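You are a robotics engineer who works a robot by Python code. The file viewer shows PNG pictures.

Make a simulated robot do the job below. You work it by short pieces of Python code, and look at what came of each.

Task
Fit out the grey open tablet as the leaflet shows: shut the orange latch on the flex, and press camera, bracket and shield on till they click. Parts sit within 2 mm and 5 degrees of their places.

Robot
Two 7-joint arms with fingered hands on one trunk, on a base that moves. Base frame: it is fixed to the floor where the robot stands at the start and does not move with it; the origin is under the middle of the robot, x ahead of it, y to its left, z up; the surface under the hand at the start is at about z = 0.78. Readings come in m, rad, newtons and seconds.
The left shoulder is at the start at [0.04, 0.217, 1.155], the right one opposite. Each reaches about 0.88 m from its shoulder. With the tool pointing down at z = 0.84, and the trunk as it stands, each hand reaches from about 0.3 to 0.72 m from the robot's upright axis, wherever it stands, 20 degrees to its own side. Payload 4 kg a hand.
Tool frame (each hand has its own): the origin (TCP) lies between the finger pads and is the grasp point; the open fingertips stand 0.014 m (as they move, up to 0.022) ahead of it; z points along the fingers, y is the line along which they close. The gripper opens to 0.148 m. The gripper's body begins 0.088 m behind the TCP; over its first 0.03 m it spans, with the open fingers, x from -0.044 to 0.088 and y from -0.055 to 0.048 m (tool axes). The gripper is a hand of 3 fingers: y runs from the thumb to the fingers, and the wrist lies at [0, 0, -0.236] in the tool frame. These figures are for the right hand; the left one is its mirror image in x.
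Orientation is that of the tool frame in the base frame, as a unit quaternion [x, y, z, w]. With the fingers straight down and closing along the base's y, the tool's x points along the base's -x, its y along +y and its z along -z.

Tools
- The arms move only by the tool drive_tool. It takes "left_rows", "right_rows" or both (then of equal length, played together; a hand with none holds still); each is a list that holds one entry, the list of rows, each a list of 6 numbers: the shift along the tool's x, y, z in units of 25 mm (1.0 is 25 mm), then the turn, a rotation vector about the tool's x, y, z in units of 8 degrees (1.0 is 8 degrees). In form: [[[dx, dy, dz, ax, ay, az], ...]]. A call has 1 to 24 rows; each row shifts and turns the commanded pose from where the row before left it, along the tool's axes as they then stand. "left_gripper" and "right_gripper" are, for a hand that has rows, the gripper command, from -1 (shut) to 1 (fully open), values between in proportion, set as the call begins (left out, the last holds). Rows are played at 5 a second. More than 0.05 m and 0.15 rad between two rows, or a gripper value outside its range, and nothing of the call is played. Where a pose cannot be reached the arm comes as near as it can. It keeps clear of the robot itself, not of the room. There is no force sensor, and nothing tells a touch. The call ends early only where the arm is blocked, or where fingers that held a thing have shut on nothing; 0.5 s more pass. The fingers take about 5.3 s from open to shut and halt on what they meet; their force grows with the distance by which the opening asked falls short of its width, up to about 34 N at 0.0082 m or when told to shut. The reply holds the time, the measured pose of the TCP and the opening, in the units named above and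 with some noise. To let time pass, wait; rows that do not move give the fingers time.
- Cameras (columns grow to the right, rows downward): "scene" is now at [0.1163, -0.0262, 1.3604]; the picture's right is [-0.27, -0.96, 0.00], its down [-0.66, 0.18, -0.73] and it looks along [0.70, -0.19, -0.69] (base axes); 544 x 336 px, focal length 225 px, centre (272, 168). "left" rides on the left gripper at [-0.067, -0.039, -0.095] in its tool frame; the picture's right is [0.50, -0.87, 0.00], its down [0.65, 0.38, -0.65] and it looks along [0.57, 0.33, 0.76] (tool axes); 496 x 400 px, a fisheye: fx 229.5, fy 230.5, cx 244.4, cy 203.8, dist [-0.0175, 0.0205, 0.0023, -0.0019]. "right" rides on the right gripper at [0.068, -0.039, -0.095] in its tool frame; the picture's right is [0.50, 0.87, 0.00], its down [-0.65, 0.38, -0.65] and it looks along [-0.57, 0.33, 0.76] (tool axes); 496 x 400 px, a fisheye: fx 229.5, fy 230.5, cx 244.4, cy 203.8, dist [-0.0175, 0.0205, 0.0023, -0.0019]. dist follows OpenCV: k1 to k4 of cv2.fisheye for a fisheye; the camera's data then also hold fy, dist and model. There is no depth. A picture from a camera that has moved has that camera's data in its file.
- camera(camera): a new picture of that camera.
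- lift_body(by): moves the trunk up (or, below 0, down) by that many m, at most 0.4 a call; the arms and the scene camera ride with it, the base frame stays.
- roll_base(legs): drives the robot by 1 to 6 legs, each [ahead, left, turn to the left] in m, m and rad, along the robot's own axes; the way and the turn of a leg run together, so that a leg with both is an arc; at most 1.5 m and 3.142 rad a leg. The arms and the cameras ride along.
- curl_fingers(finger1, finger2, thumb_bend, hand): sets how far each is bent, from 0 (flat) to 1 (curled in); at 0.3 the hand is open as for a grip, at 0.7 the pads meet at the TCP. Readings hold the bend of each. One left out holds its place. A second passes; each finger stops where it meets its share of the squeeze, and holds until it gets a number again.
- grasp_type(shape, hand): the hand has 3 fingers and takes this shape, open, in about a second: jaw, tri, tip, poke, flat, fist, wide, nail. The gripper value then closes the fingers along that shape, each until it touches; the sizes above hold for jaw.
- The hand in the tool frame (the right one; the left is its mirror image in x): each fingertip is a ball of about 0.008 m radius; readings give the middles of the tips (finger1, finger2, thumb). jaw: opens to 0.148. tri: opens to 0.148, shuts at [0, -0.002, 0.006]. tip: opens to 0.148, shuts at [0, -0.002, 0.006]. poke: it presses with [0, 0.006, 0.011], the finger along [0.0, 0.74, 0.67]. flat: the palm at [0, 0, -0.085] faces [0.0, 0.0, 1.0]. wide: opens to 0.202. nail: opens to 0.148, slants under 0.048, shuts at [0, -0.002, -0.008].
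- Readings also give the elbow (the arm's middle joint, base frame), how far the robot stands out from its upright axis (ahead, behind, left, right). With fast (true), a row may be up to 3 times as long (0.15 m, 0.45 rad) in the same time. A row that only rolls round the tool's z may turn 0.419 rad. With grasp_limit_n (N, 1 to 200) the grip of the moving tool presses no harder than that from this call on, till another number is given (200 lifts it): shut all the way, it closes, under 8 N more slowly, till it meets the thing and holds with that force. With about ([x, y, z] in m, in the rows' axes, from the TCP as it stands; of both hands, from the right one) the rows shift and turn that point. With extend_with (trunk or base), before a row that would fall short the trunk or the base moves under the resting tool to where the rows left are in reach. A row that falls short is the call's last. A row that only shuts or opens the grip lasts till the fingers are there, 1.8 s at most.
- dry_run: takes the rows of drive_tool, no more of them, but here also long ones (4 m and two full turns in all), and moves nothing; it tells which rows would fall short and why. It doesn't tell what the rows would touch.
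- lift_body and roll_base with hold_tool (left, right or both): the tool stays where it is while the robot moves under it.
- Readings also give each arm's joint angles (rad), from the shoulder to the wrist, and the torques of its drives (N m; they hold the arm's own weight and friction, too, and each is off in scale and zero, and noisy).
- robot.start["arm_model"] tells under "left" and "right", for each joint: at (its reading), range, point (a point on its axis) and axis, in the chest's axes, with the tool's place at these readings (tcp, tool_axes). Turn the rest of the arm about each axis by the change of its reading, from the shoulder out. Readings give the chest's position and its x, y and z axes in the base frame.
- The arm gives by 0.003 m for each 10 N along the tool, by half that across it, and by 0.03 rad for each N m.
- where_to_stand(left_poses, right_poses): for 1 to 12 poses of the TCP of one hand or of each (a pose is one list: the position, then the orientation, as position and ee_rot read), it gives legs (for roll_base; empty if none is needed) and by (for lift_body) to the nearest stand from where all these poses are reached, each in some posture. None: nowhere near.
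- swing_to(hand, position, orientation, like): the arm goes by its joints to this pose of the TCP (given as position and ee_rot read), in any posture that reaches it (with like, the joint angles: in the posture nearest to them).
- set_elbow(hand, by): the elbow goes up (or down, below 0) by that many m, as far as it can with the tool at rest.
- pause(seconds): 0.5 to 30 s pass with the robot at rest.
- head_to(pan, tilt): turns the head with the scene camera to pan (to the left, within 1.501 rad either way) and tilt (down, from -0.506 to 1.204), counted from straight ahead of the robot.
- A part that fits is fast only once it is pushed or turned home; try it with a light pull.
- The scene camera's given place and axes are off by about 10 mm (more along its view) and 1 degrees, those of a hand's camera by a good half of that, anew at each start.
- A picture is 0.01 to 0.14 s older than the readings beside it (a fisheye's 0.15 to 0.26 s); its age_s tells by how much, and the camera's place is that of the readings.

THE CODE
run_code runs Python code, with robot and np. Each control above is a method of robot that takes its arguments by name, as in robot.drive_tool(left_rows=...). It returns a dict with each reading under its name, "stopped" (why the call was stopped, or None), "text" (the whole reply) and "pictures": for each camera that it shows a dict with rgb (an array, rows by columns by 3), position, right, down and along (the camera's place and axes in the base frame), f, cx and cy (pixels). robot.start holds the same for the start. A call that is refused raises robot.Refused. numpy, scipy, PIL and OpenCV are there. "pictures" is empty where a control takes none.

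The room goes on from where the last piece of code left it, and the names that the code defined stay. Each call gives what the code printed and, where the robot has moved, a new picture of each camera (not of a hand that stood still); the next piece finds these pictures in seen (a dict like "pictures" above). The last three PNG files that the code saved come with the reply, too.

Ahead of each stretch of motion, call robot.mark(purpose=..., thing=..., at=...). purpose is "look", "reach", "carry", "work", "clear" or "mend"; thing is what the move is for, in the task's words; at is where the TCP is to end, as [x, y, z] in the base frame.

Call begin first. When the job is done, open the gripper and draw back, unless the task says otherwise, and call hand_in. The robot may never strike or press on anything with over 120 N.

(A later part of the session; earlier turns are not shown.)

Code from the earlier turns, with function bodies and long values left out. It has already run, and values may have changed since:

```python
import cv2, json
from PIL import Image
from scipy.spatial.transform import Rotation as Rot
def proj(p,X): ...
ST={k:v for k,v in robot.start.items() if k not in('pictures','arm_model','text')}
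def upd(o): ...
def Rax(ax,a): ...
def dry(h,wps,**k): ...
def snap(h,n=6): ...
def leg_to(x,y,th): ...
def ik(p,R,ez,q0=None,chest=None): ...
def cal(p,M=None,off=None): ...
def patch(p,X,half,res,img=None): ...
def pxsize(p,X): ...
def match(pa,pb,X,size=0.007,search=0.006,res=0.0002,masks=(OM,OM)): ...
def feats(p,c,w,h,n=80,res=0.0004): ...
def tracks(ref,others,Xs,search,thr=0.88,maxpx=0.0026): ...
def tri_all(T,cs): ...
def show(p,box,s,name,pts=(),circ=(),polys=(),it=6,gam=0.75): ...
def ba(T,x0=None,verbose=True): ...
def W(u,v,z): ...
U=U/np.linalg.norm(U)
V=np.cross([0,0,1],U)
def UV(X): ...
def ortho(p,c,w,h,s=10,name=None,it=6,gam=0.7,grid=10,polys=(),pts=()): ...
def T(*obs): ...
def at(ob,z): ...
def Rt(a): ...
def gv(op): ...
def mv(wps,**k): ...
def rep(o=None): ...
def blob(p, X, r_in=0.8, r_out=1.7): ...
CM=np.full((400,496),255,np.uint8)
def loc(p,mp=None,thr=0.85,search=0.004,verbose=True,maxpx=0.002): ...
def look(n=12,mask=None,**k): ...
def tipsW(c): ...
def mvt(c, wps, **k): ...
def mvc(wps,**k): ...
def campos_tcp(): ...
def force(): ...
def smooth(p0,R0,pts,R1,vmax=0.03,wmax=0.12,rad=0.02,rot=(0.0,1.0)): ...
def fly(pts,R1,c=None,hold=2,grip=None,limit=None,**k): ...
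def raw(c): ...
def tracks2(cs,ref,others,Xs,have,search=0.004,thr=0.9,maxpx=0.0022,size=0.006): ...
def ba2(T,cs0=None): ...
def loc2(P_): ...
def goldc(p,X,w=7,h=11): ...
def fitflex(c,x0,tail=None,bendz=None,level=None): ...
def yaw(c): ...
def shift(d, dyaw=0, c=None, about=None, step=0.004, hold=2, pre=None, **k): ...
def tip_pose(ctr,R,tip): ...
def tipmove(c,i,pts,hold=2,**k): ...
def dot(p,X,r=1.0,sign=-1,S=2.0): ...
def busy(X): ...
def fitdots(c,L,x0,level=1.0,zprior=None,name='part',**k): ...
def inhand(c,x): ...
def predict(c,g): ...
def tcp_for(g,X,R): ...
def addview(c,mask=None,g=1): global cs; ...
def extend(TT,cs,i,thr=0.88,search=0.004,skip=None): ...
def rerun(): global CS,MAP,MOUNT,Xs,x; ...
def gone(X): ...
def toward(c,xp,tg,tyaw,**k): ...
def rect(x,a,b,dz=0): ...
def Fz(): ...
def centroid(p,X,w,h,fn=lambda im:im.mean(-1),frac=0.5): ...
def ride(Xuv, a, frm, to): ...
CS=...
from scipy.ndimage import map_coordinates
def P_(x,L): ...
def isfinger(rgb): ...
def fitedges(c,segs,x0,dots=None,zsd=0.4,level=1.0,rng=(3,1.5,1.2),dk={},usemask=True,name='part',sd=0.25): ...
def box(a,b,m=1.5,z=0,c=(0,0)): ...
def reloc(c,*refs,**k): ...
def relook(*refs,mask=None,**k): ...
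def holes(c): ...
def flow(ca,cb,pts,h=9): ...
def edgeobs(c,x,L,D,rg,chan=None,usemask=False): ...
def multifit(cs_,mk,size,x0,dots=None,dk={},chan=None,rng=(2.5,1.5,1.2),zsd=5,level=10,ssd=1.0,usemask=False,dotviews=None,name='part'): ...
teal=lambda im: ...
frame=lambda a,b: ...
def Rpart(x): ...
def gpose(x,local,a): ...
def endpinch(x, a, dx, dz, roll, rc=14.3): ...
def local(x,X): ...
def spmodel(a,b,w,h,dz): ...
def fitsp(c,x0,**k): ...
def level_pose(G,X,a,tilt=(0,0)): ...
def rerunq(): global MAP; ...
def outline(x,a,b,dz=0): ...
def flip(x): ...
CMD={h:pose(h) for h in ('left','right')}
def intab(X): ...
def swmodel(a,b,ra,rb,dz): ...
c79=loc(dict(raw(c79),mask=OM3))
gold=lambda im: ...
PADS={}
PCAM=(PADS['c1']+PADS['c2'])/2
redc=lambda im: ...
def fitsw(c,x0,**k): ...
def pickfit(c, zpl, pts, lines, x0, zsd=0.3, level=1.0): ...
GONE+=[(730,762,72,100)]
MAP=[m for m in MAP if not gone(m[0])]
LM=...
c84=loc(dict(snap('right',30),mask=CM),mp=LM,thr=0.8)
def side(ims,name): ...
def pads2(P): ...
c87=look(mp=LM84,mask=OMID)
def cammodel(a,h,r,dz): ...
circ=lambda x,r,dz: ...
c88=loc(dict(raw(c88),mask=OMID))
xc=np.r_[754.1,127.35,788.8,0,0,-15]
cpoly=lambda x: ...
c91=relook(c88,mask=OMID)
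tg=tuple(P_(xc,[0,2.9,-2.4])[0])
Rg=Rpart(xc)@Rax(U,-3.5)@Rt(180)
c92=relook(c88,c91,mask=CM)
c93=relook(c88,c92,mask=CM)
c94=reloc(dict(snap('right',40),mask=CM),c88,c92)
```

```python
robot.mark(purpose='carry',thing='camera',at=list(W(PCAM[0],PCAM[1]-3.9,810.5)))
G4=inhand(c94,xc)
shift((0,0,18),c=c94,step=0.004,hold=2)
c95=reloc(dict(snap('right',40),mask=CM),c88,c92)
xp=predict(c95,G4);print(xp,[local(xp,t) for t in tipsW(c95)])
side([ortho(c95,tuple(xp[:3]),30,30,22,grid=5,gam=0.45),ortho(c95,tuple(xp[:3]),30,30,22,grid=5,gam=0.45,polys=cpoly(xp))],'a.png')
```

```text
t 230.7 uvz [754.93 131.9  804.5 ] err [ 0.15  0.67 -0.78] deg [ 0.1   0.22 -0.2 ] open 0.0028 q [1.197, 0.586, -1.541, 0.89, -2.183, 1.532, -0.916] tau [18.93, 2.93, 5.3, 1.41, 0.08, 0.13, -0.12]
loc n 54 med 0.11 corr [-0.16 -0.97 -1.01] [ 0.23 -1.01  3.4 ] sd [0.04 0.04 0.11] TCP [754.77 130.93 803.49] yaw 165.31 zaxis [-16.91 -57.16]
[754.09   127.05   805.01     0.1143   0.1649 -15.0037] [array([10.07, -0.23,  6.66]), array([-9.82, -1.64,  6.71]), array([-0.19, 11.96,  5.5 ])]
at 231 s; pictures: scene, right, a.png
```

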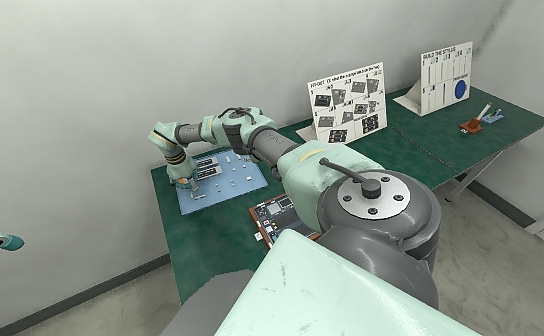

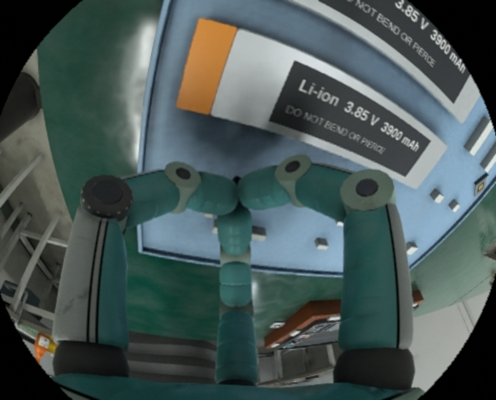

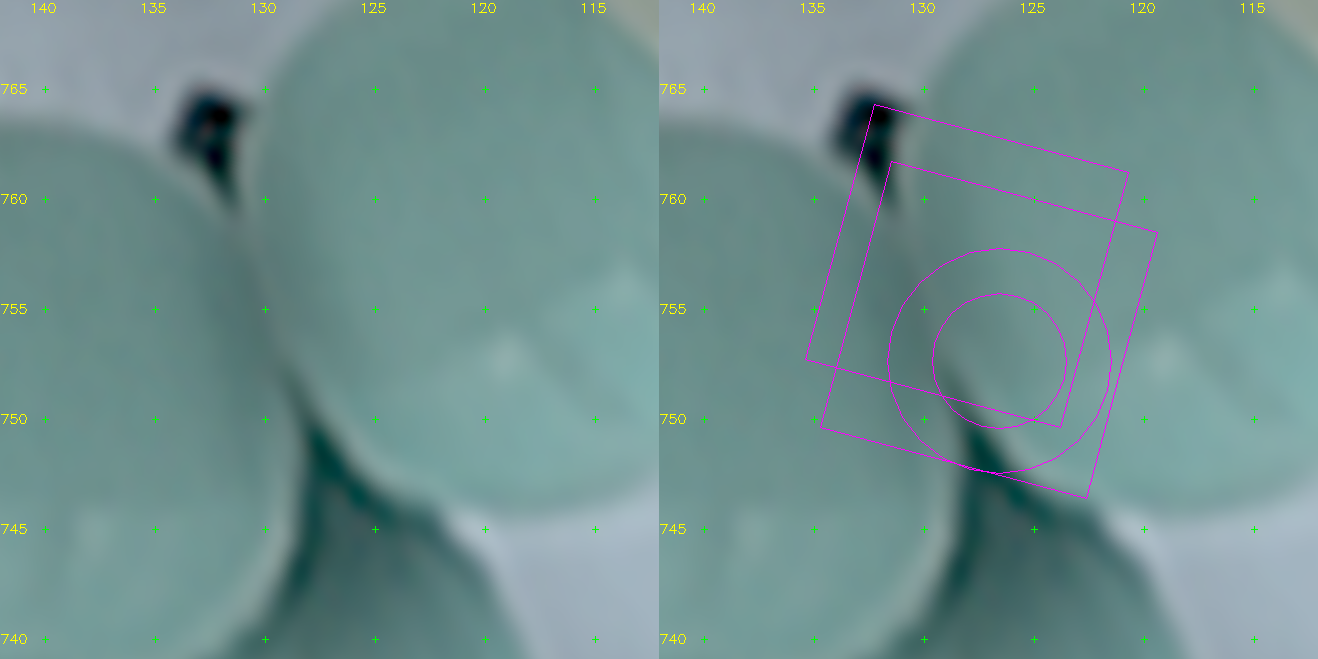

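```python
def crop(c,box,s):
    x0,y0,x1,y1=box;im=c['rgb'][y0:y1,x0:x1].astype(np.float32);im=(im-im.min())/(np.percentile(im,95)-im.min())*255
    return cv2.resize(np.clip(im,0,255).astype(np.uint8),None,fx=s,fy=s,interpolation=cv2.INTER_CUBIC)
bx=(224,170,250,192);ims=[]
for c,x in ((c94,xc),(c95,xp),(c92,xc)):
    im=crop(c,bx,18)
    for L in ([6.25,6.25,-3.7],[6.25,6.25,0],[3,6.25,-3.7],[6.25,3,-3.7]):
        q=(proj(c,W(*P_(x,L)[0]))-bx[:2]+.5)*18-.5;cv2.drawMarker(im,(int(q[0]),int(q[1])),(255,0,0),cv2.MARKER_CROSS,8,1)
    ims.append(im)
side(ims,'a.png')
np.set_printoptions(linewidth=200)
for c in (c94,c95): print(c['rgb'][174:186,231:243,2])
print(proj(c94,W(*P_(xc,[6.25,6.25,-3.7])[0])))
```

```text
[[17 17 17 17 17 18 17 16 15 15 14 14]
 [14 15 15 15 15 15 15 15 14 14 13 12]
 [12 13 13 13 13 12 12 12 12 12 12 12]
 [10 10 11 11  9  7  7  8  8  9 12 17]
 [17 12  9  8  6  4  3  3  3  6 16 30]
 [36 25 14  7  4  2  2  2  2 10 27 42]
 [48 41 30 15  5  2  1  2  6 22 39 50]
 [53 51 43 29 14  4  2  2 11 32 48 53]
 [52 51 48 41 28 14  4  3 17 38 51 53]
 [51 50 49 48 42 28 12  8 24 41 51 53]
 [51 49 49 48 46 38 24 18 33 45 51 52]
 [52 50 48 47 46 42 34 28 41 48 51 51]]
[[96 96 95 93 91 89 89 90 91 91 91 91]
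 [96 96 95 89 78 71 73 81 86 89 90 89]
 [97 95 89 73 54 43 44 55 69 80 86 84]
 [96 91 76 50 28 17 17 26 43 61 72 74]
 [92 79 56 30 14  8  7  9 23 41 56 63]
 [79 63 37 18 11  8  7 11 28 44 56 60]
 [68 56 35 19 11  7  7 19 40 52 57 58]
 [62 57 45 30 15  7 10 27 48 55 56 57]
 [59 59 54 43 25 11 17 37 52 55 55 56]
 [56 56 56 51 37 21 24 44 52 54 54 55]
 [56 54 54 52 44 31 31 47 52 53 54 55]
 [55 53 51 50 47 39 39 49 52 52 53 55]]
[237.3281 177.0563]
at 231 s; pictures: a.png
```

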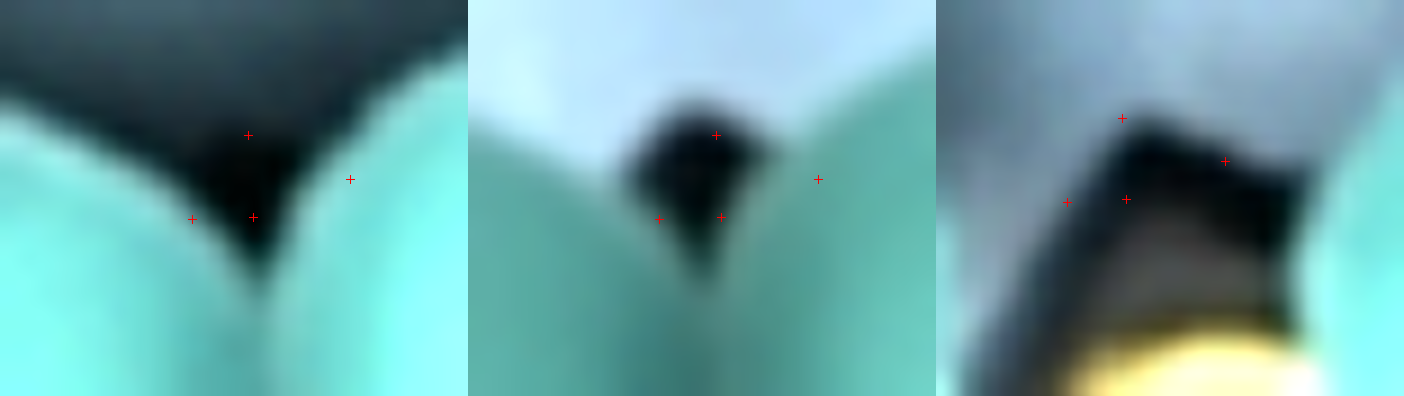

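```python
upd(robot.pause(seconds=1.5))
c96=reloc(dict(snap('right',40),mask=CM),c88,c92)
print(c96['rgb'][174:186,231:243,2],np.round(c96['tips']*1e3,1))
bx=(204,160,274,225)
side([crop(c,bx,7) for c in (c94,c95,c96)],'a.png')
sc=snap('scene',30);print(proj(sc,c96['tcp'][0]))
q=proj(sc,c96['tcp'][0]).astype(int);show(sc,(q[0]-25,q[1]-25,q[0]+25,q[1]+20),14,'b.png');
```

```text
loc n 54 med 0.1 corr [-0.11 -1.08  0.32] [ 0.56 -0.05  3.13] sd [0.04 0.04 0.11] TCP [754.37 131.04 804.82] yaw 165.29 zaxis [-17.88 -56.83]
[[99 98 99 98 95 94 94 96 96 97 97 97]
 [97 97 97 92 82 76 77 85 92 95 96 95]
 [95 95 90 74 56 45 47 58 74 86 91 88]
 [93 89 75 50 28 18 18 28 47 66 77 77]
 [88 77 54 29 14  8  7 10 24 43 57 63]
 [76 61 36 18 11  8  7 11 28 44 56 59]
 [66 54 34 19 10  6  6 18 39 51 57 58]
 [60 55 43 29 14  6 10 27 47 55 56 57]
 [56 56 52 41 24 11 17 36 51 55 55 56]
 [54 54 53 49 35 20 24 43 51 53 53 55]
 [53 52 51 50 43 30 30 46 52 52 53 55]
 [53 51 49 48 46 38 37 48 51 51 52 54]] [[10.4  4.7 -7.9]
 [-9.5  6.  -7.9]
 [ 0.2 -7.6 -7.5]]
[193.2362 191.6114]
at 232 s; pictures: scene, a.png, b.png
```

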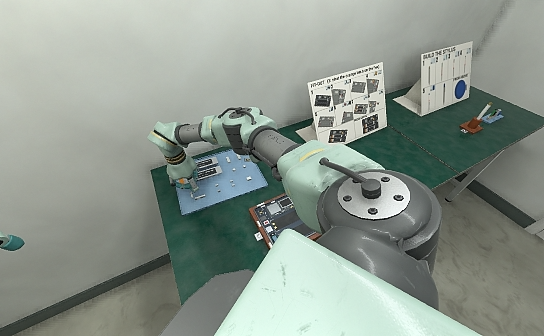

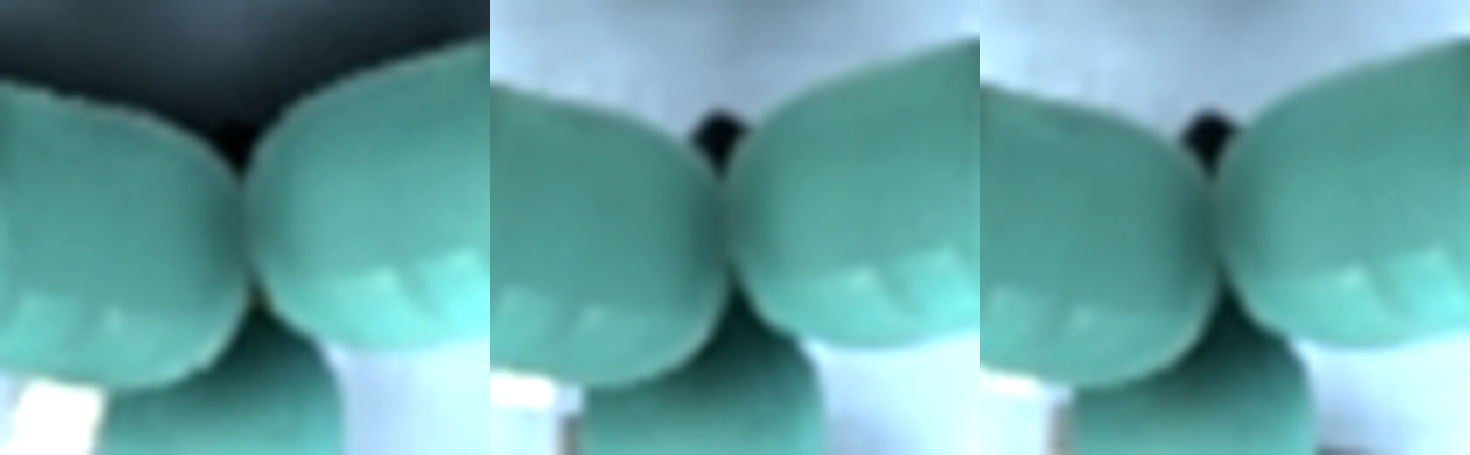

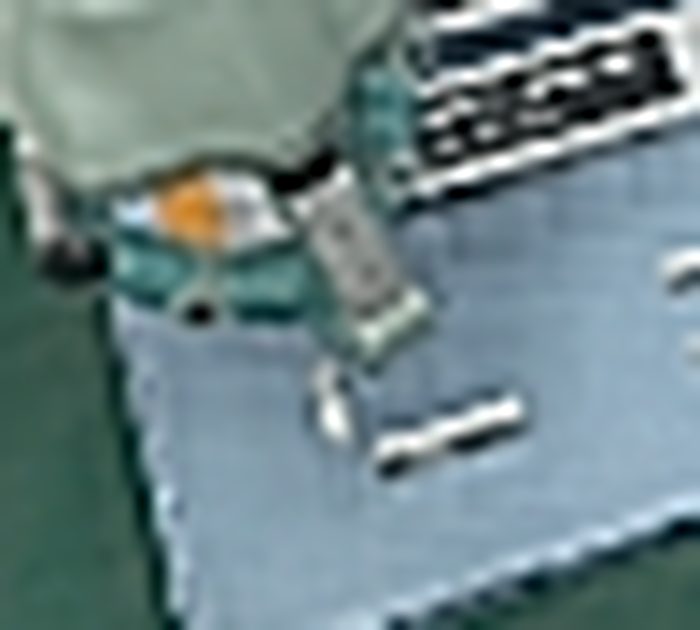

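```python
xp=predict(c96,G4);x96=np.r_[P_(xp,[0.1,0.75,-1.1])[0],xp[3:]];G4b=inhand(c96,x96)
GONE+=[(740,768,112,140),(486,507,-54,-30)];MAP=[m for m in MAP if not gone(m[0])]
tg,Rg=level_pose(G4b,(PCAM[0],PCAM[1],822),180);p0=UV(c96['tcp'][0])
pts=[(p0[0]-8,p0[1]-5,828),(tg[0]+15,tg[1]+10,836),tg]
CMD['right']=(c96['tcp'][0].copy(),c96['tcp'][1].copy())
wps=smooth(*CMD['right'],[W(*p) for p in pts],Rg,vmax=0.04,rad=0.025,wmax=0.145);print(len(wps),UV(Rot.from_matrix(Rg@CMD['right'][1].T).as_rotvec(degrees=True))/1e3)
o=dry('right',wps[::2]+wps[-1:],step=0.2,astep=0.6)
if 'every row' in o['text']:
    fly(pts,Rg,c=c96,vmax=0.04,rad=0.025,wmax=0.145,hold=3)
    c97=loc(dict(snap('right',30),mask=CM),mp=LM,thr=0.8)
    xp=predict(c97,G4b);print(xp)
    for X,uv in c97['ob']: print(UV(X),np.round(proj(c97,X)-uv,2))
    side([ortho(c97,(518,-50,807.5),50,80,11,gam=0.5,polys=pads2(PCAM)+[rect(np.r_[PCAM[:2],809.3,0,0,0],15.2,15.2)]),ortho(c97,tuple(xp[:3]),30,40,22,grid=5,gam=0.45,polys=cpoly(xp))],'a.png')
```

```text
30 [  -0.3419    0.1501 -164.9806]
16 every row is in reach
right fingertips at the last pose, as now bent (base frame): [[0.514, -0.139, 0.829], [0.533, -0.143, 0.829], [0.521, -0.154, 0.829]]
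t 239.5 uvz [541.1  -46.32 821.4 ] err [ 0.38  1.33 -0.18] deg [-0.48 -0.27 -0.1 ] open 0.0023 q [0.443, 1.344, -0.991, 2.093, -2.424, 1.393, 2.44] tau [5.99, 11.8, 6.1, 3.21, 0.07, 0.14, -0.09]
loc n 7 med 0.14 corr [-0.55 -0.57  0.03] [0.04 0.04 2.63] sd [0.06 0.1  0.19] TCP [540.55 -46.89 821.43] yaw 0.36 zaxis [ 2.85 52.53]
[ 540.11    -43.72    821.82     -0.473    -0.2678 -179.9455]
[483.38 -61.23 807.5 ] [-0.14  0.19]
[469.35 -61.19 807.5 ] [-0.03 -0.13]
[465.  -32.5 807.5] [0.02 0.19]
[465.  -49.  807.5] [-0.01 -0.14]
[516.66 -72.12 810.85] [-0.02  0.02]
[507.09 -70.16 809.17] [0.02 0.01]
[503.2  -56.88 809.13] [ 0.34 -0.11]
at 240 s; pictures: scene, right, a.png
```

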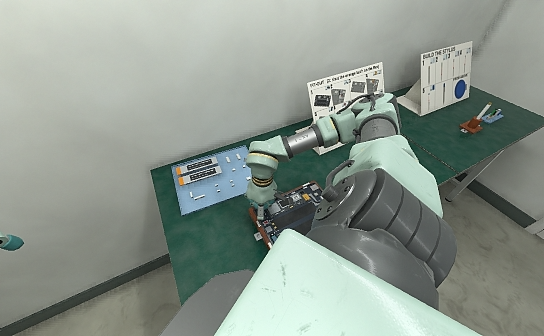

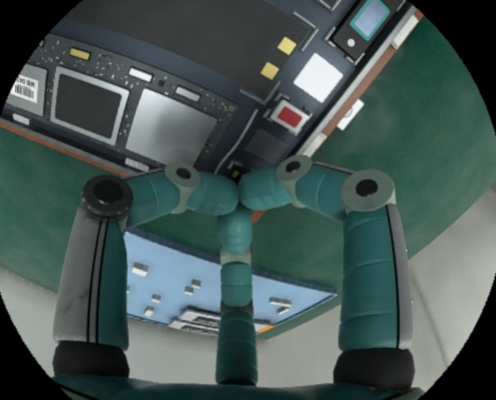

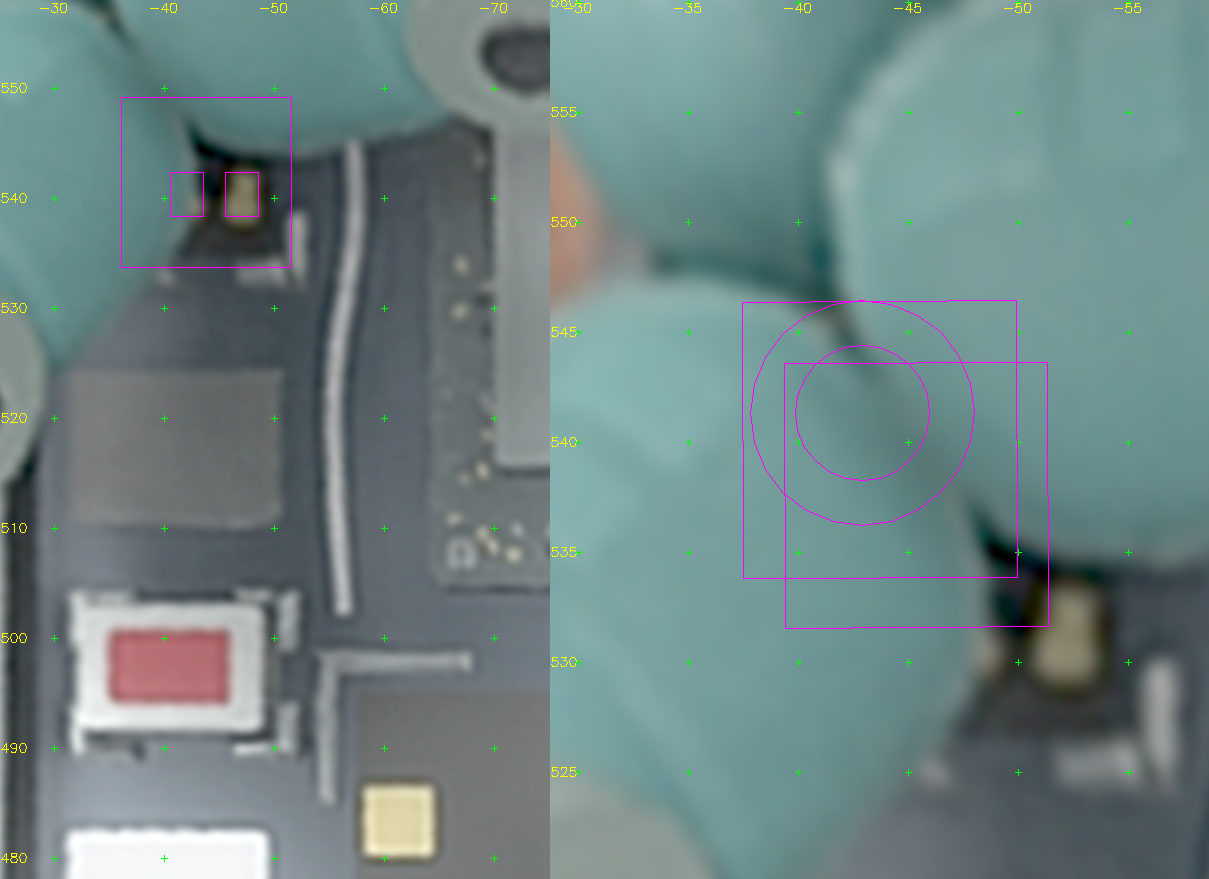

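```python
print(np.round(c96['tips']*1e3,1),np.round(c97['tips']*1e3,1),ST['right_bend'],c96['st']['right_bend'])
bx=(204,160,274,225)
side([crop(c,bx,8) for c in (c96,c97)],'a.png')
sc2=snap('scene',30)
side([show(s_,(165,135,305,250),5,None) for s_ in (sc,sc2)],'b.png')
Image.fromarray(np.rot90(show(c97,(110,190,370,345),5,None),2).copy()).save('c.png')
```

```text
[[10.4  4.7 -7.9]
 [-9.5  6.  -7.9]
 [ 0.2 -7.6 -7.5]] [[10.4  4.7 -7.9]
 [-9.5  6.  -7.9]
 [ 0.1 -7.2 -7.7]] [0.73, 0.73, 0.64] [0.73, 0.73, 0.64]
at 240 s; pictures: a.png, b.png, c.png
```

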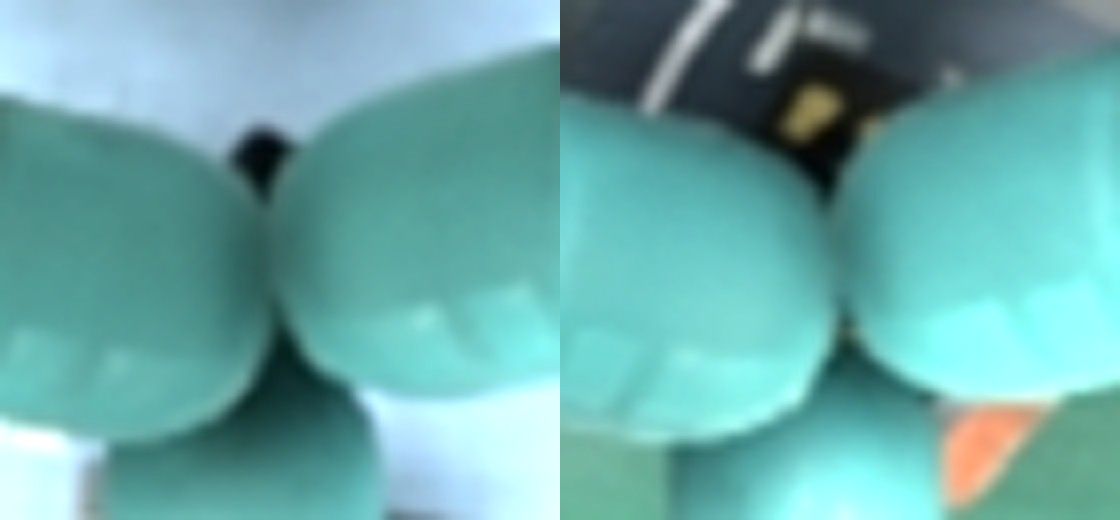

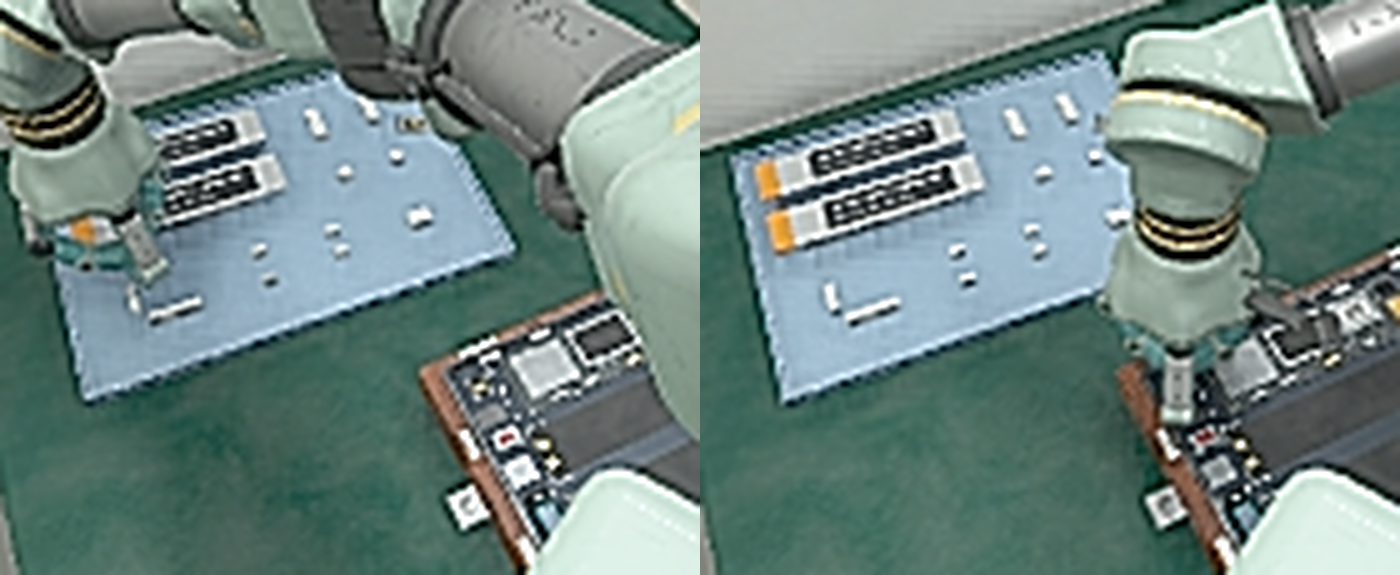

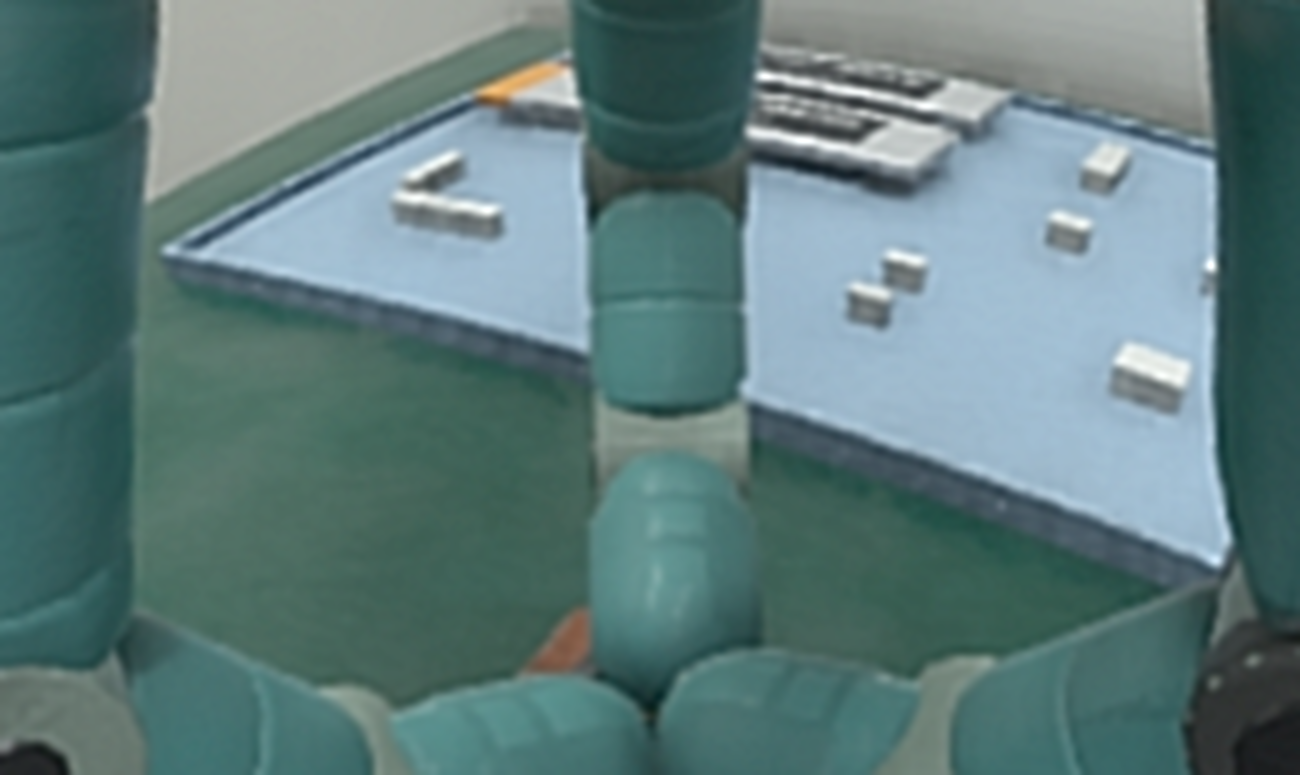

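```python
print(c97['rgb'][168:186,228:245,0]);print(c96['rgb'][168:186,228:245,0])
for c in (c94,c96,c97): print((c['rgb'][197:207,236:244,0].astype(int)-c['rgb'][197:207,236:244,2]))
def crop2(c,box,s,hi):
    x0,y0,x1,y1=box;im=c['rgb'][y0:y1,x0:x1].astype(np.float32)
    return (np.clip(cv2.resize(im,None,fx=s,fy=s,interpolation=cv2.INTER_CUBIC)/hi,0,1)**0.7*255).astype(np.uint8)
side([crop2(c,(224,165,250,192),18,h) for c,h in ((c94,40),(c96,90),(c97,70))],'a.png')
```

```text
[[46 53 40 22 11  9  9  9  9  9  9  9  9 10 11 13 15]
 [23 26 18 12  9  8  9 10 10  9  9  9  9  9 10 11 12]
 [12 12 11 10  9  9 16 22 22 16 11  9  9  9 10 10 11]
 [12 12 11  9  9 17 33 42 42 35 24 13 10 10 10 11 11]
 [11 11 10  8 12 27 47 55 56 50 37 19 10 10 10 11 11]
 [11 10  8  9 19 37 52 58 59 54 40 21 10  9 11 14 14]
 [10  8  8 13 28 46 55 56 54 44 26 12  9 12 20 25 25]
 [ 8  7  9 19 35 50 53 46 36 25 11  7 11 22 36 40 37]
 [ 6  5  7 16 29 40 41 31 18  8  4  5 11 26 41 43 39]
 [11  6  5  8 16 23 24 15  6  4  3  3 11 26 39 39 35]
 [20 14 10  7  7  8  7  5  4  3  3  3 14 27 36 35 33]
 [25 23 20 15  9  4  2  3  4  4  4  8 21 31 34 33 33]
 [27 25 24 22 17 10  3  1  2  4  8 18 27 33 32 32 32]
 [28 26 26 25 23 18 10  2  1  2 11 25 31 33 31 31 32]
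 [30 28 27 26 25 23 18 10  2  0 12 27 32 31 31 31 32]
 [32 30 28 27 26 25 24 18  9  4 15 27 30 30 30 31 32]
 [33 33 31 29 27 26 25 22 12  9 20 27 28 29 30 31 33]
 [34 34 33 30 29 27 27 24 17 15 24 28 27 28 29 31 33]]
[[74 74 73 72 71 70 69 69 68 68 67 67 68 68 69 68 69]
 [75 74 73 72 71 70 70 69 69 68 68 68 68 69 69 69 69]
 [75 74 73 72 72 71 71 70 69 69 70 69 69 69 69 69 69]
 [75 74 74 73 72 71 71 71 70 70 69 69 69 69 69 69 69]
 [75 74 74 73 72 71 71 71 70 70 69 69 69 69 69 69 70]
 [75 73 73 72 71 71 71 71 71 71 70 70 70 70 70 70 69]
 [74 72 71 71 71 72 72 70 70 70 71 71 71 71 70 69 66]
 [73 71 70 70 71 72 69 60 55 56 64 69 71 71 68 64 56]
 [71 70 69 69 70 67 54 38 30 31 42 55 64 67 63 54 45]
 [66 67 68 69 66 55 34 16  8  8 16 32 47 55 52 43 37]
 [55 60 65 66 57 38 17  5  2  1  2 12 26 37 40 36 34]
 [43 48 55 55 43 22  8  4  3  2  4 17 28 35 35 33 33]
 [36 38 44 45 37 21  9  4  2  1 10 27 34 35 34 32 32]
 [33 33 36 39 37 28 18  7  0  3 17 33 36 33 32 31 32]
 [32 31 32 34 35 34 27 14  3  8 24 34 34 31 31 31 32]
 [32 31 30 31 32 34 33 22  9 13 29 32 31 30 30 31 32]
 [32 31 30 30 29 30 31 27 16 16 30 31 30 29 30 31 32]
 [32 31 30 29 28 27 29 28 22 22 30 30 29 28 29 31 32]]
[[-22 -21 -20 -20 -22 -25 -27 -28]
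 [-22 -22 -21 -20 -21 -25 -27 -29]
 [-24 -23 -21 -19 -20 -23 -27 -29]
 [-25 -24 -21 -18 -17 -20 -26 -30]
 [-27 -24 -20 -15 -13 -15 -21 -28]
 [-28 -25 -19 -12  -8 -10 -16 -25]
 [-28 -25 -19 -11  -6  -6 -13 -23]
 [-28 -24 -18 -12  -7  -8 -12 -19]
 [-28 -23 -18 -12  -9  -9 -13 -17]
 [-26 -22 -16 -12 -10 -11 -13 -15]]
[[-20 -19 -19 -22 -24 -27 -28 -28]
 [-20 -19 -19 -21 -24 -27 -29 -30]
 [-22 -19 -18 -19 -23 -27 -29 -32]
 [-22 -19 -17 -17 -21 -27 -30 -33]
 [-22 -18 -15 -15 -19 -25 -29 -34]
 [-23 -18 -14 -13 -17 -22 -28 -33]
 [-22 -17 -14 -12 -15 -20 -26 -31]
 [-20 -17 -13 -12 -13 -17 -22 -28]
 [-19 -15 -14 -13 -13 -16 -20 -24]
 [-18 -14 -13 -13 -14 -15 -17 -21]]
[[-32 -29 -26 -25 -28 -30 -32 -33]
 [-33 -30 -26 -24 -26 -30 -32 -34]
 [-35 -29 -24 -21 -23 -27 -32 -35]
 [-35 -28 -21 -16 -17 -24 -31 -36]
 [-35 -27 -18 -12 -13 -20 -29 -35]
 [-35 -26 -17 -10 -12 -18 -26 -34]
 [-33 -26 -18 -13 -13 -17 -24 -31]
 [-32 -25 -19 -16 -16 -18 -22 -28]
 [-30 -24 -20 -18 -17 -19 -20 -24]
 [-28 -24 -21 -20 -19 -20 -20 -23]]
at 240 s; pictures: a.png
```

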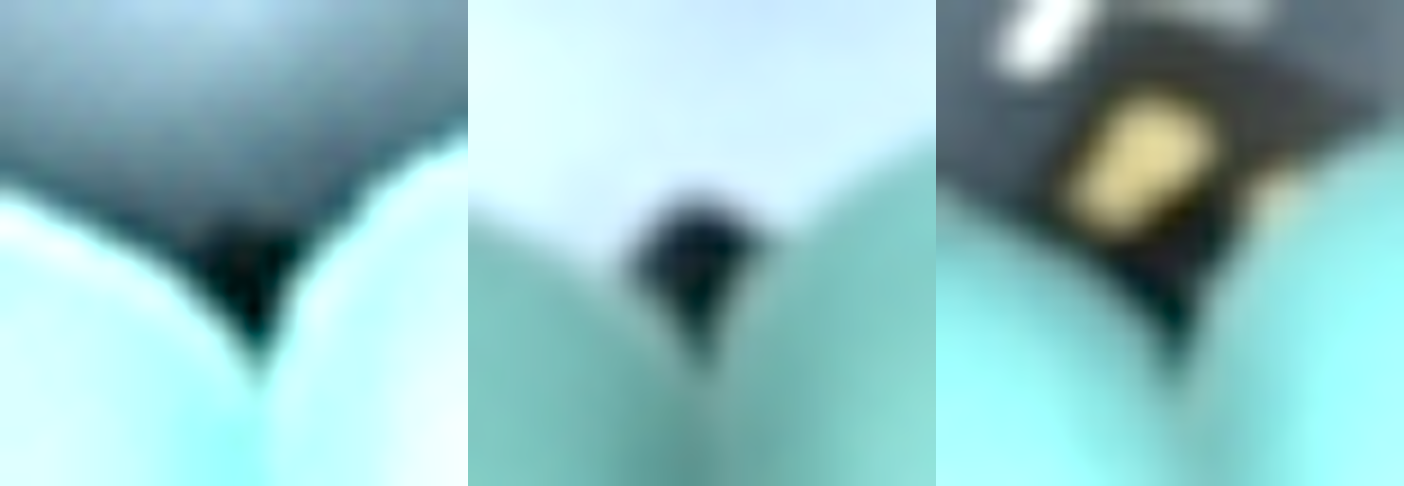

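```python
xp=predict(c97,G4);x97=np.r_[P_(xp,[0.05,0.55,-0.8])[0],xp[3:]];G4b=inhand(c97,x97)
LM97=[(W(*PADS[k]),c97) for k in ('b1','b2')]+[(W(u,v,807.5),c97) for u,v in [(523.5,-50),(511,-32.5),(511,-50),(482,-32.5),(482,-49),(465,-32.5),(465,-49)]]+[(W(496.4,-41.9,811.4),c97),(W(497.3,-56,809.3),c97)]+[(X,c97) for X,r in MAP if intab(X) and UV(X)[0]>500 and -200<UV(X)[1]<-54]
tg,Rg=level_pose(G4b,(PCAM[0],PCAM[1],814.3),180)
fly([(tg[0],tg[1],tg[2]+4),tg],Rg,c=c97,vmax=0.004,rad=0.003,hold=2)
c98=loc(dict(snap('right',30),mask=CM),mp=LM97)
xp=predict(c98,G4b);print(xp)
side([ortho(c98,(530,-46,809.3),36,50,16,gam=0.4,grid=5,polys=[rect(np.r_[PCAM[:2],809.3,0,0,0],15.2,15.2),outline(xp,12.7,12.7,-3.7)]),crop2(c98,(220,160,254,195),18,60)],'a.png')
```

```text
t 240.6 uvz [539.96 -46.74 814.2 ] err [-0.71  1.11  0.62] deg [0.41 0.16 0.02] open 0.0021 q [0.424, 1.339, -0.99, 2.068, -2.409, 1.351, 2.435] tau [5.72, 12.48, 6.25, 3.0, 0.07, -0.01, -0.01]
loc n 23 med 0.06 corr [ 0.49 -0.65 -0.61] [-1.06 -0.99  1.06] sd [0.03 0.03 0.12] TCP [540.45 -47.39 813.59] yaw 0.39 zaxis [-3.6  66.81]
[ 540.06    -44.02    814.33      0.3468    0.1009 -179.9193]
at 241 s; pictures: scene, right, a.png
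```

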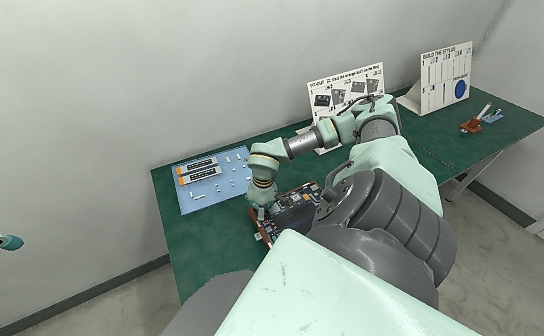

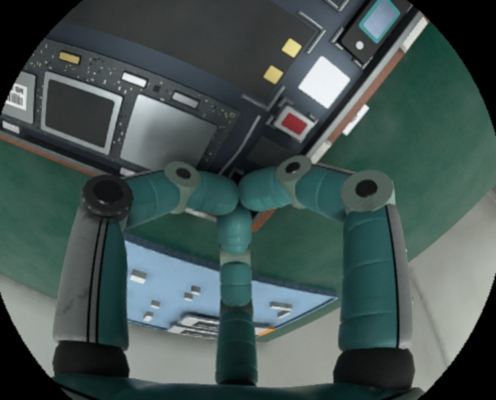

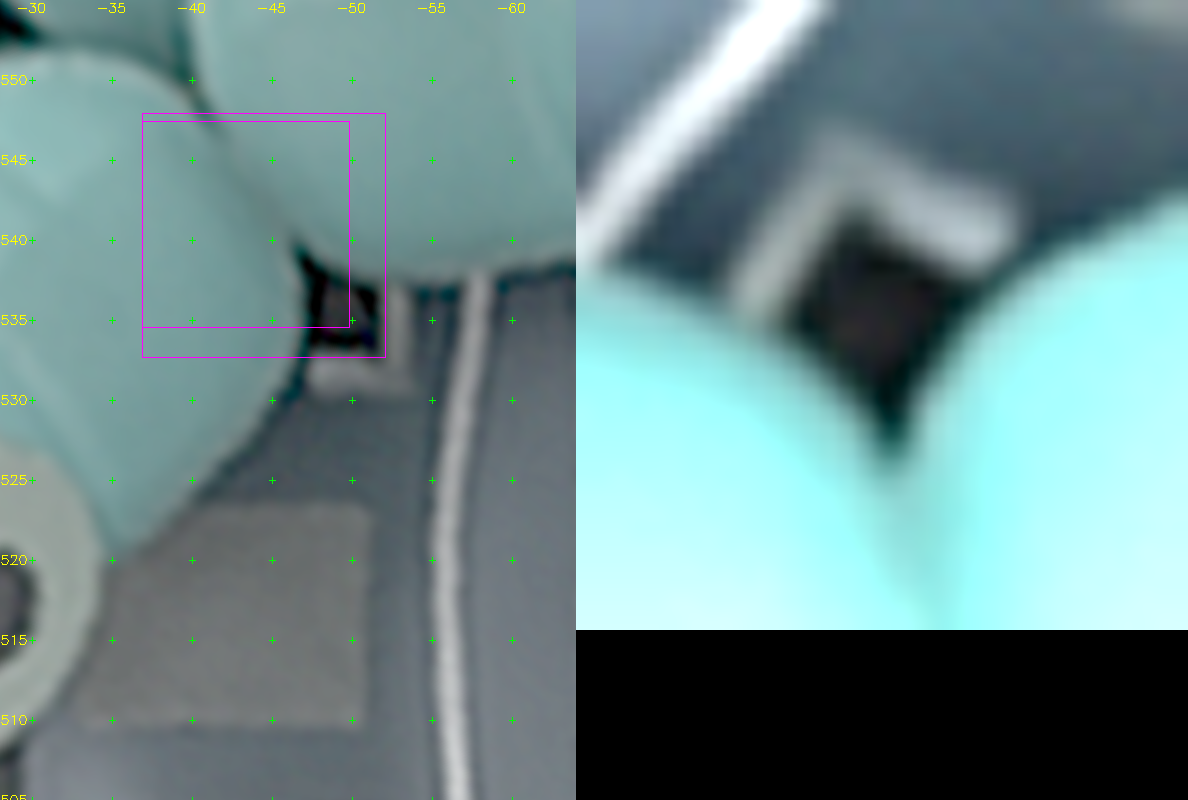

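```python
TAU0=np.array(ST['right_joint torques'])
shift((0.2,-0.5,-2.6),step=0.0011,pre=2.1,hold=2)
c99=loc(dict(snap('right',30),mask=CM),mp=LM97)
xp=predict(c99,G4b);print(xp,Fz(),np.round(c99['tips']*1e3,1))
side([ortho(c99,(530,-46,809.3),36,50,16,gam=0.4,grid=5,polys=[rect(np.r_[PCAM[:2],809.3,0,0,0],15.2,15.2),outline(xp,12.7,12.7,-3.7)]),crop2(c99,(220,160,254,210),16,60)],'a.png')
```

```text
t 241.7 uvz [541.5  -47.87 813.1 ] err [0.63 0.48 2.12] deg [0.42 0.04 0.02] open 0.0022 q [0.421, 1.34, -0.99, 2.065, -2.407, 1.346, 2.433] tau [4.56, 12.54, 5.31, 2.5, -0.2, 0.16, 0.01]
loc n 23 med 0.08 corr [-0.84 -0.16 -0.26] [-0.97 -0.44  1.72] sd [0.03 0.03 0.11] TCP [540.65 -48.04 812.84] yaw 0.42 zaxis [-2.2  67.09]
[ 540.26    -44.67    813.58      0.363     0.0183 -179.8853] [0.4 1.2 2.5] [[10.4  4.7 -7.9]
 [-9.5  6.  -7.9]
 [ 0.1 -7.2 -7.7]]
at 242 s; pictures: scene, a.png
```

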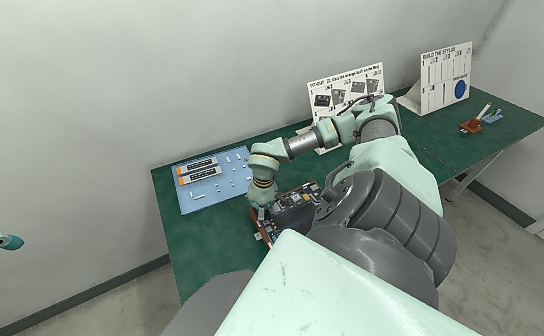

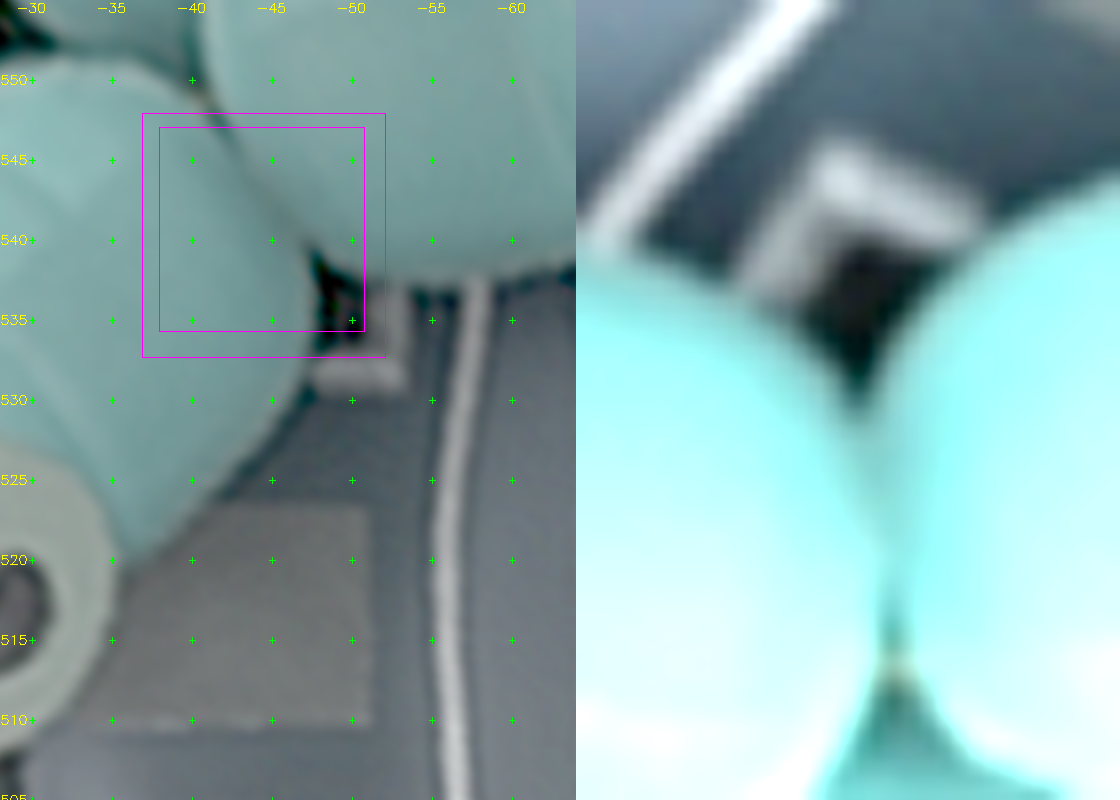

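```python
fr=np.mean([robot.camera(camera='right')['pictures']['right']['rgb'].astype(np.float32) for _ in range(100)],0)
def orthof(c,img,ctr,w,h,s,lo,hi,polys=(),grid=1):
    us=ctr[0]+h/2-(np.arange(int(h*s))+.5)/s;vs=ctr[1]+w/2-(np.arange(int(w*s))+.5)/s
    X=(us[:,None,None]*U+vs[None,:,None]*V+np.array([0,0,ctr[2]]))*1e-3;uv=proj(c,X).astype(np.float32)
    im=cv2.remap(img.astype(np.float32),uv[...,0],uv[...,1],cv2.INTER_LANCZOS4);im=(np.clip((im-lo)/(hi-lo),0,1)*255).astype(np.uint8)
    if im.ndim==2: im=cv2.applyColorMap(im,cv2.COLORMAP_TURBO)[...,::-1].copy()
    to=lambda u,v:(int(round((ctr[1]+w/2-v)*s-.5)),int(round((ctr[0]+h/2-u)*s-.5)))
    for u in np.arange(np.ceil(us.min()/grid)*grid,us.max(),grid):
        cv2.putText(im,'%d'%u,(0,to(u,0)[1]+4),0,0.4,(255,255,255),1)
        for v in np.arange(np.ceil(vs.min()/grid)*grid,vs.max(),grid): cv2.circle(im,to(u,v),1,(255,255,255),-1);cv2.putText(im,'%d'%abs(v),(to(0,v)[0]-8,12),0,0.4,(255,255,255),1)
    for pl in polys: cv2.polylines(im,[np.array([to(*X[:2]) for X in pl])],True,(255,0,255),1)
    return im
gp=[rect(np.r_[PCAM[:2],810,0,0,0],a,a) for a in (14,16.4)]
side([orthof(c99,fr[...,0],(534,-50,810),12,12,38,0,35,gp),orthof(c98,c98['rgb'][...,0],(534,-50,810),12,12,38,0,35,gp),orthof(c97,c97['rgb'][...,0],(534,-50,810),12,12,38,0,70,gp)],'a.png')
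side([ortho(c,(*PCAM[:2],810),24,24,15,grid=5,polys=gp) for c in (c79,c84,c87,CS[14])],'b.png')
```

```text
at 242 s; pictures: a.png, b.png
```

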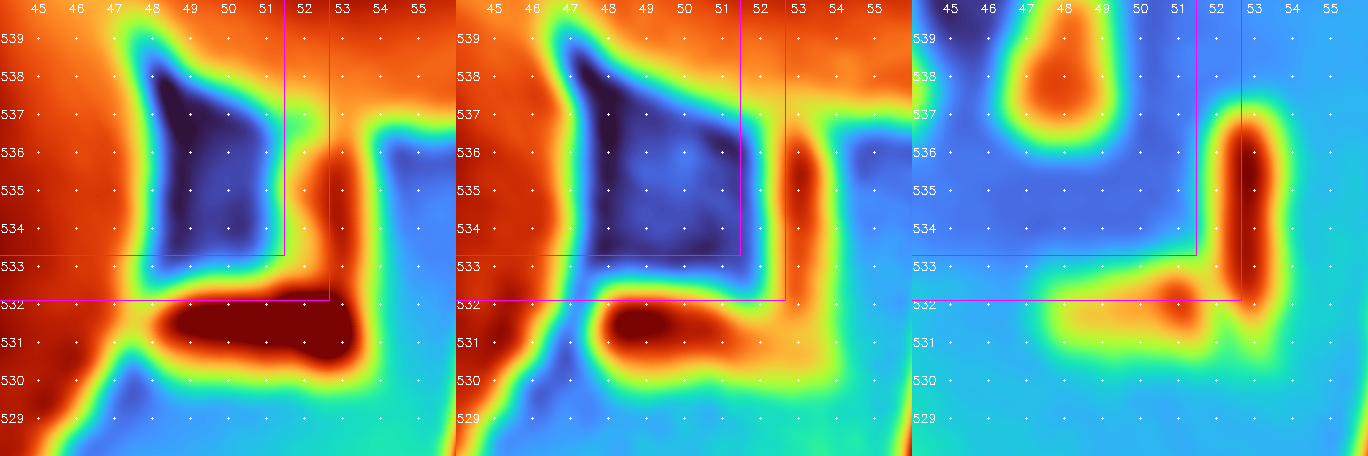

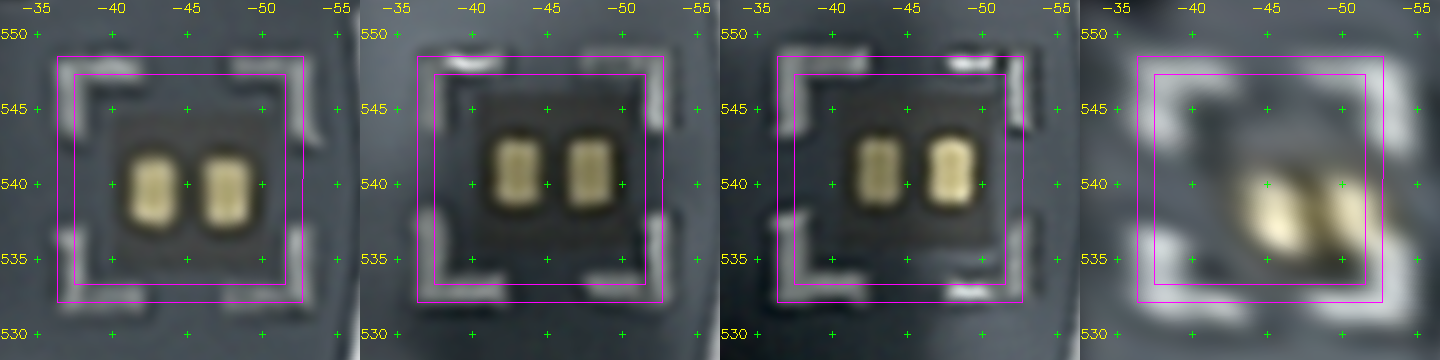

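```python
def edgepos(c,pts,ch=1):
    out=[]
    im=c['rgb'].astype(np.float32);im=im[...,1]-im[...,0]
    for (x,y),(dx,dy) in pts:
        s_=np.arange(-4,4.01,0.1);pr=map_coordinates(im,[y+dy*s_,x+dx*s_],order=3);h=(pr[:8].mean()+pr[-8:].mean())/2
        out.append(s_[np.argmin(np.abs(pr-h))])
    return np.round(out,1)
P=[((205,173.5),(0,1)),((215,175),(0,1)),((225,177),(0,1)),((205,211),(0,-1)),((215,214.5),(0,-1)),((246,175),(0,1)),((255,170),(0,1)),((265,166),(0,1)),((258,209.5),(0,-1)),((268,209),(0,-1)),((219,230),(1,0)),((219,240),(1,0)),((252,230),(-1,0)),((252,240),(-1,0))]
for c in (c94,c96,c97,c98,c99): print(edgepos(c,P))
side([crop2(c,(204,160,274,235),6,110) for c in (c97,c98,c99)],'a.png')
for c in (c98,c99): print((c['rgb'][197:207,236:244,0].astype(int)-c['rgb'][197:207,236:244,2]))
```

```text
[-1.5 -0.4  0.  -1.3  0.3 -0.1  0.6  1.4  0.1  0.6 -0.4  0.3 -0.5 -0.2]
[ 0.2  0.4  0.8 -0.5  0.  -1.1  0.4  1.3  0.4  1.1 -1.5  0.2  0.6  1.7]
[-0.9 -0.4  0.2  0.5  1.1 -0.7  0.6  1.4 -0.1  1.3  1.1  1.6  0.9  1.3]
[-1.1 -0.5  0.1 -0.9  0.5 -0.1  1.   1.9 -0.7 -0.2  0.4  0.9  1.4  2. ]
[-1.  -0.3  0.1 -1.   0.3  0.1  1.1  1.8 -0.8 -0.3  0.6  1.1  0.8  1.8]
[[-32 -30 -27 -27 -30 -32 -34 -34]
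 [-34 -30 -26 -26 -28 -32 -34 -36]
 [-35 -30 -25 -23 -26 -31 -35 -37]
 [-36 -30 -22 -19 -22 -28 -34 -38]
 [-36 -28 -19 -14 -17 -25 -33 -37]
 [-35 -26 -17 -13 -16 -23 -31 -37]
 [-33 -26 -18 -14 -16 -21 -28 -34]
 [-31 -24 -19 -16 -17 -20 -25 -31]
 [-29 -24 -19 -18 -18 -20 -23 -27]
 [-28 -23 -22 -20 -20 -20 -21 -24]]
[[-35 -32 -29 -27 -27 -31 -33 -34]
 [-36 -32 -28 -26 -27 -30 -33 -34]
 [-37 -32 -27 -23 -23 -28 -33 -35]
 [-38 -32 -24 -17 -18 -24 -32 -36]
 [-38 -32 -21 -13 -13 -20 -29 -36]
 [-38 -30 -19 -11 -10 -18 -27 -34]
 [-38 -29 -20 -13 -12 -17 -25 -32]
 [-36 -28 -20 -15 -14 -18 -23 -28]
 [-34 -26 -20 -17 -16 -18 -21 -25]
 [-31 -26 -21 -19 -18 -19 -20 -22]]
at 242 s; pictures: a.png
```

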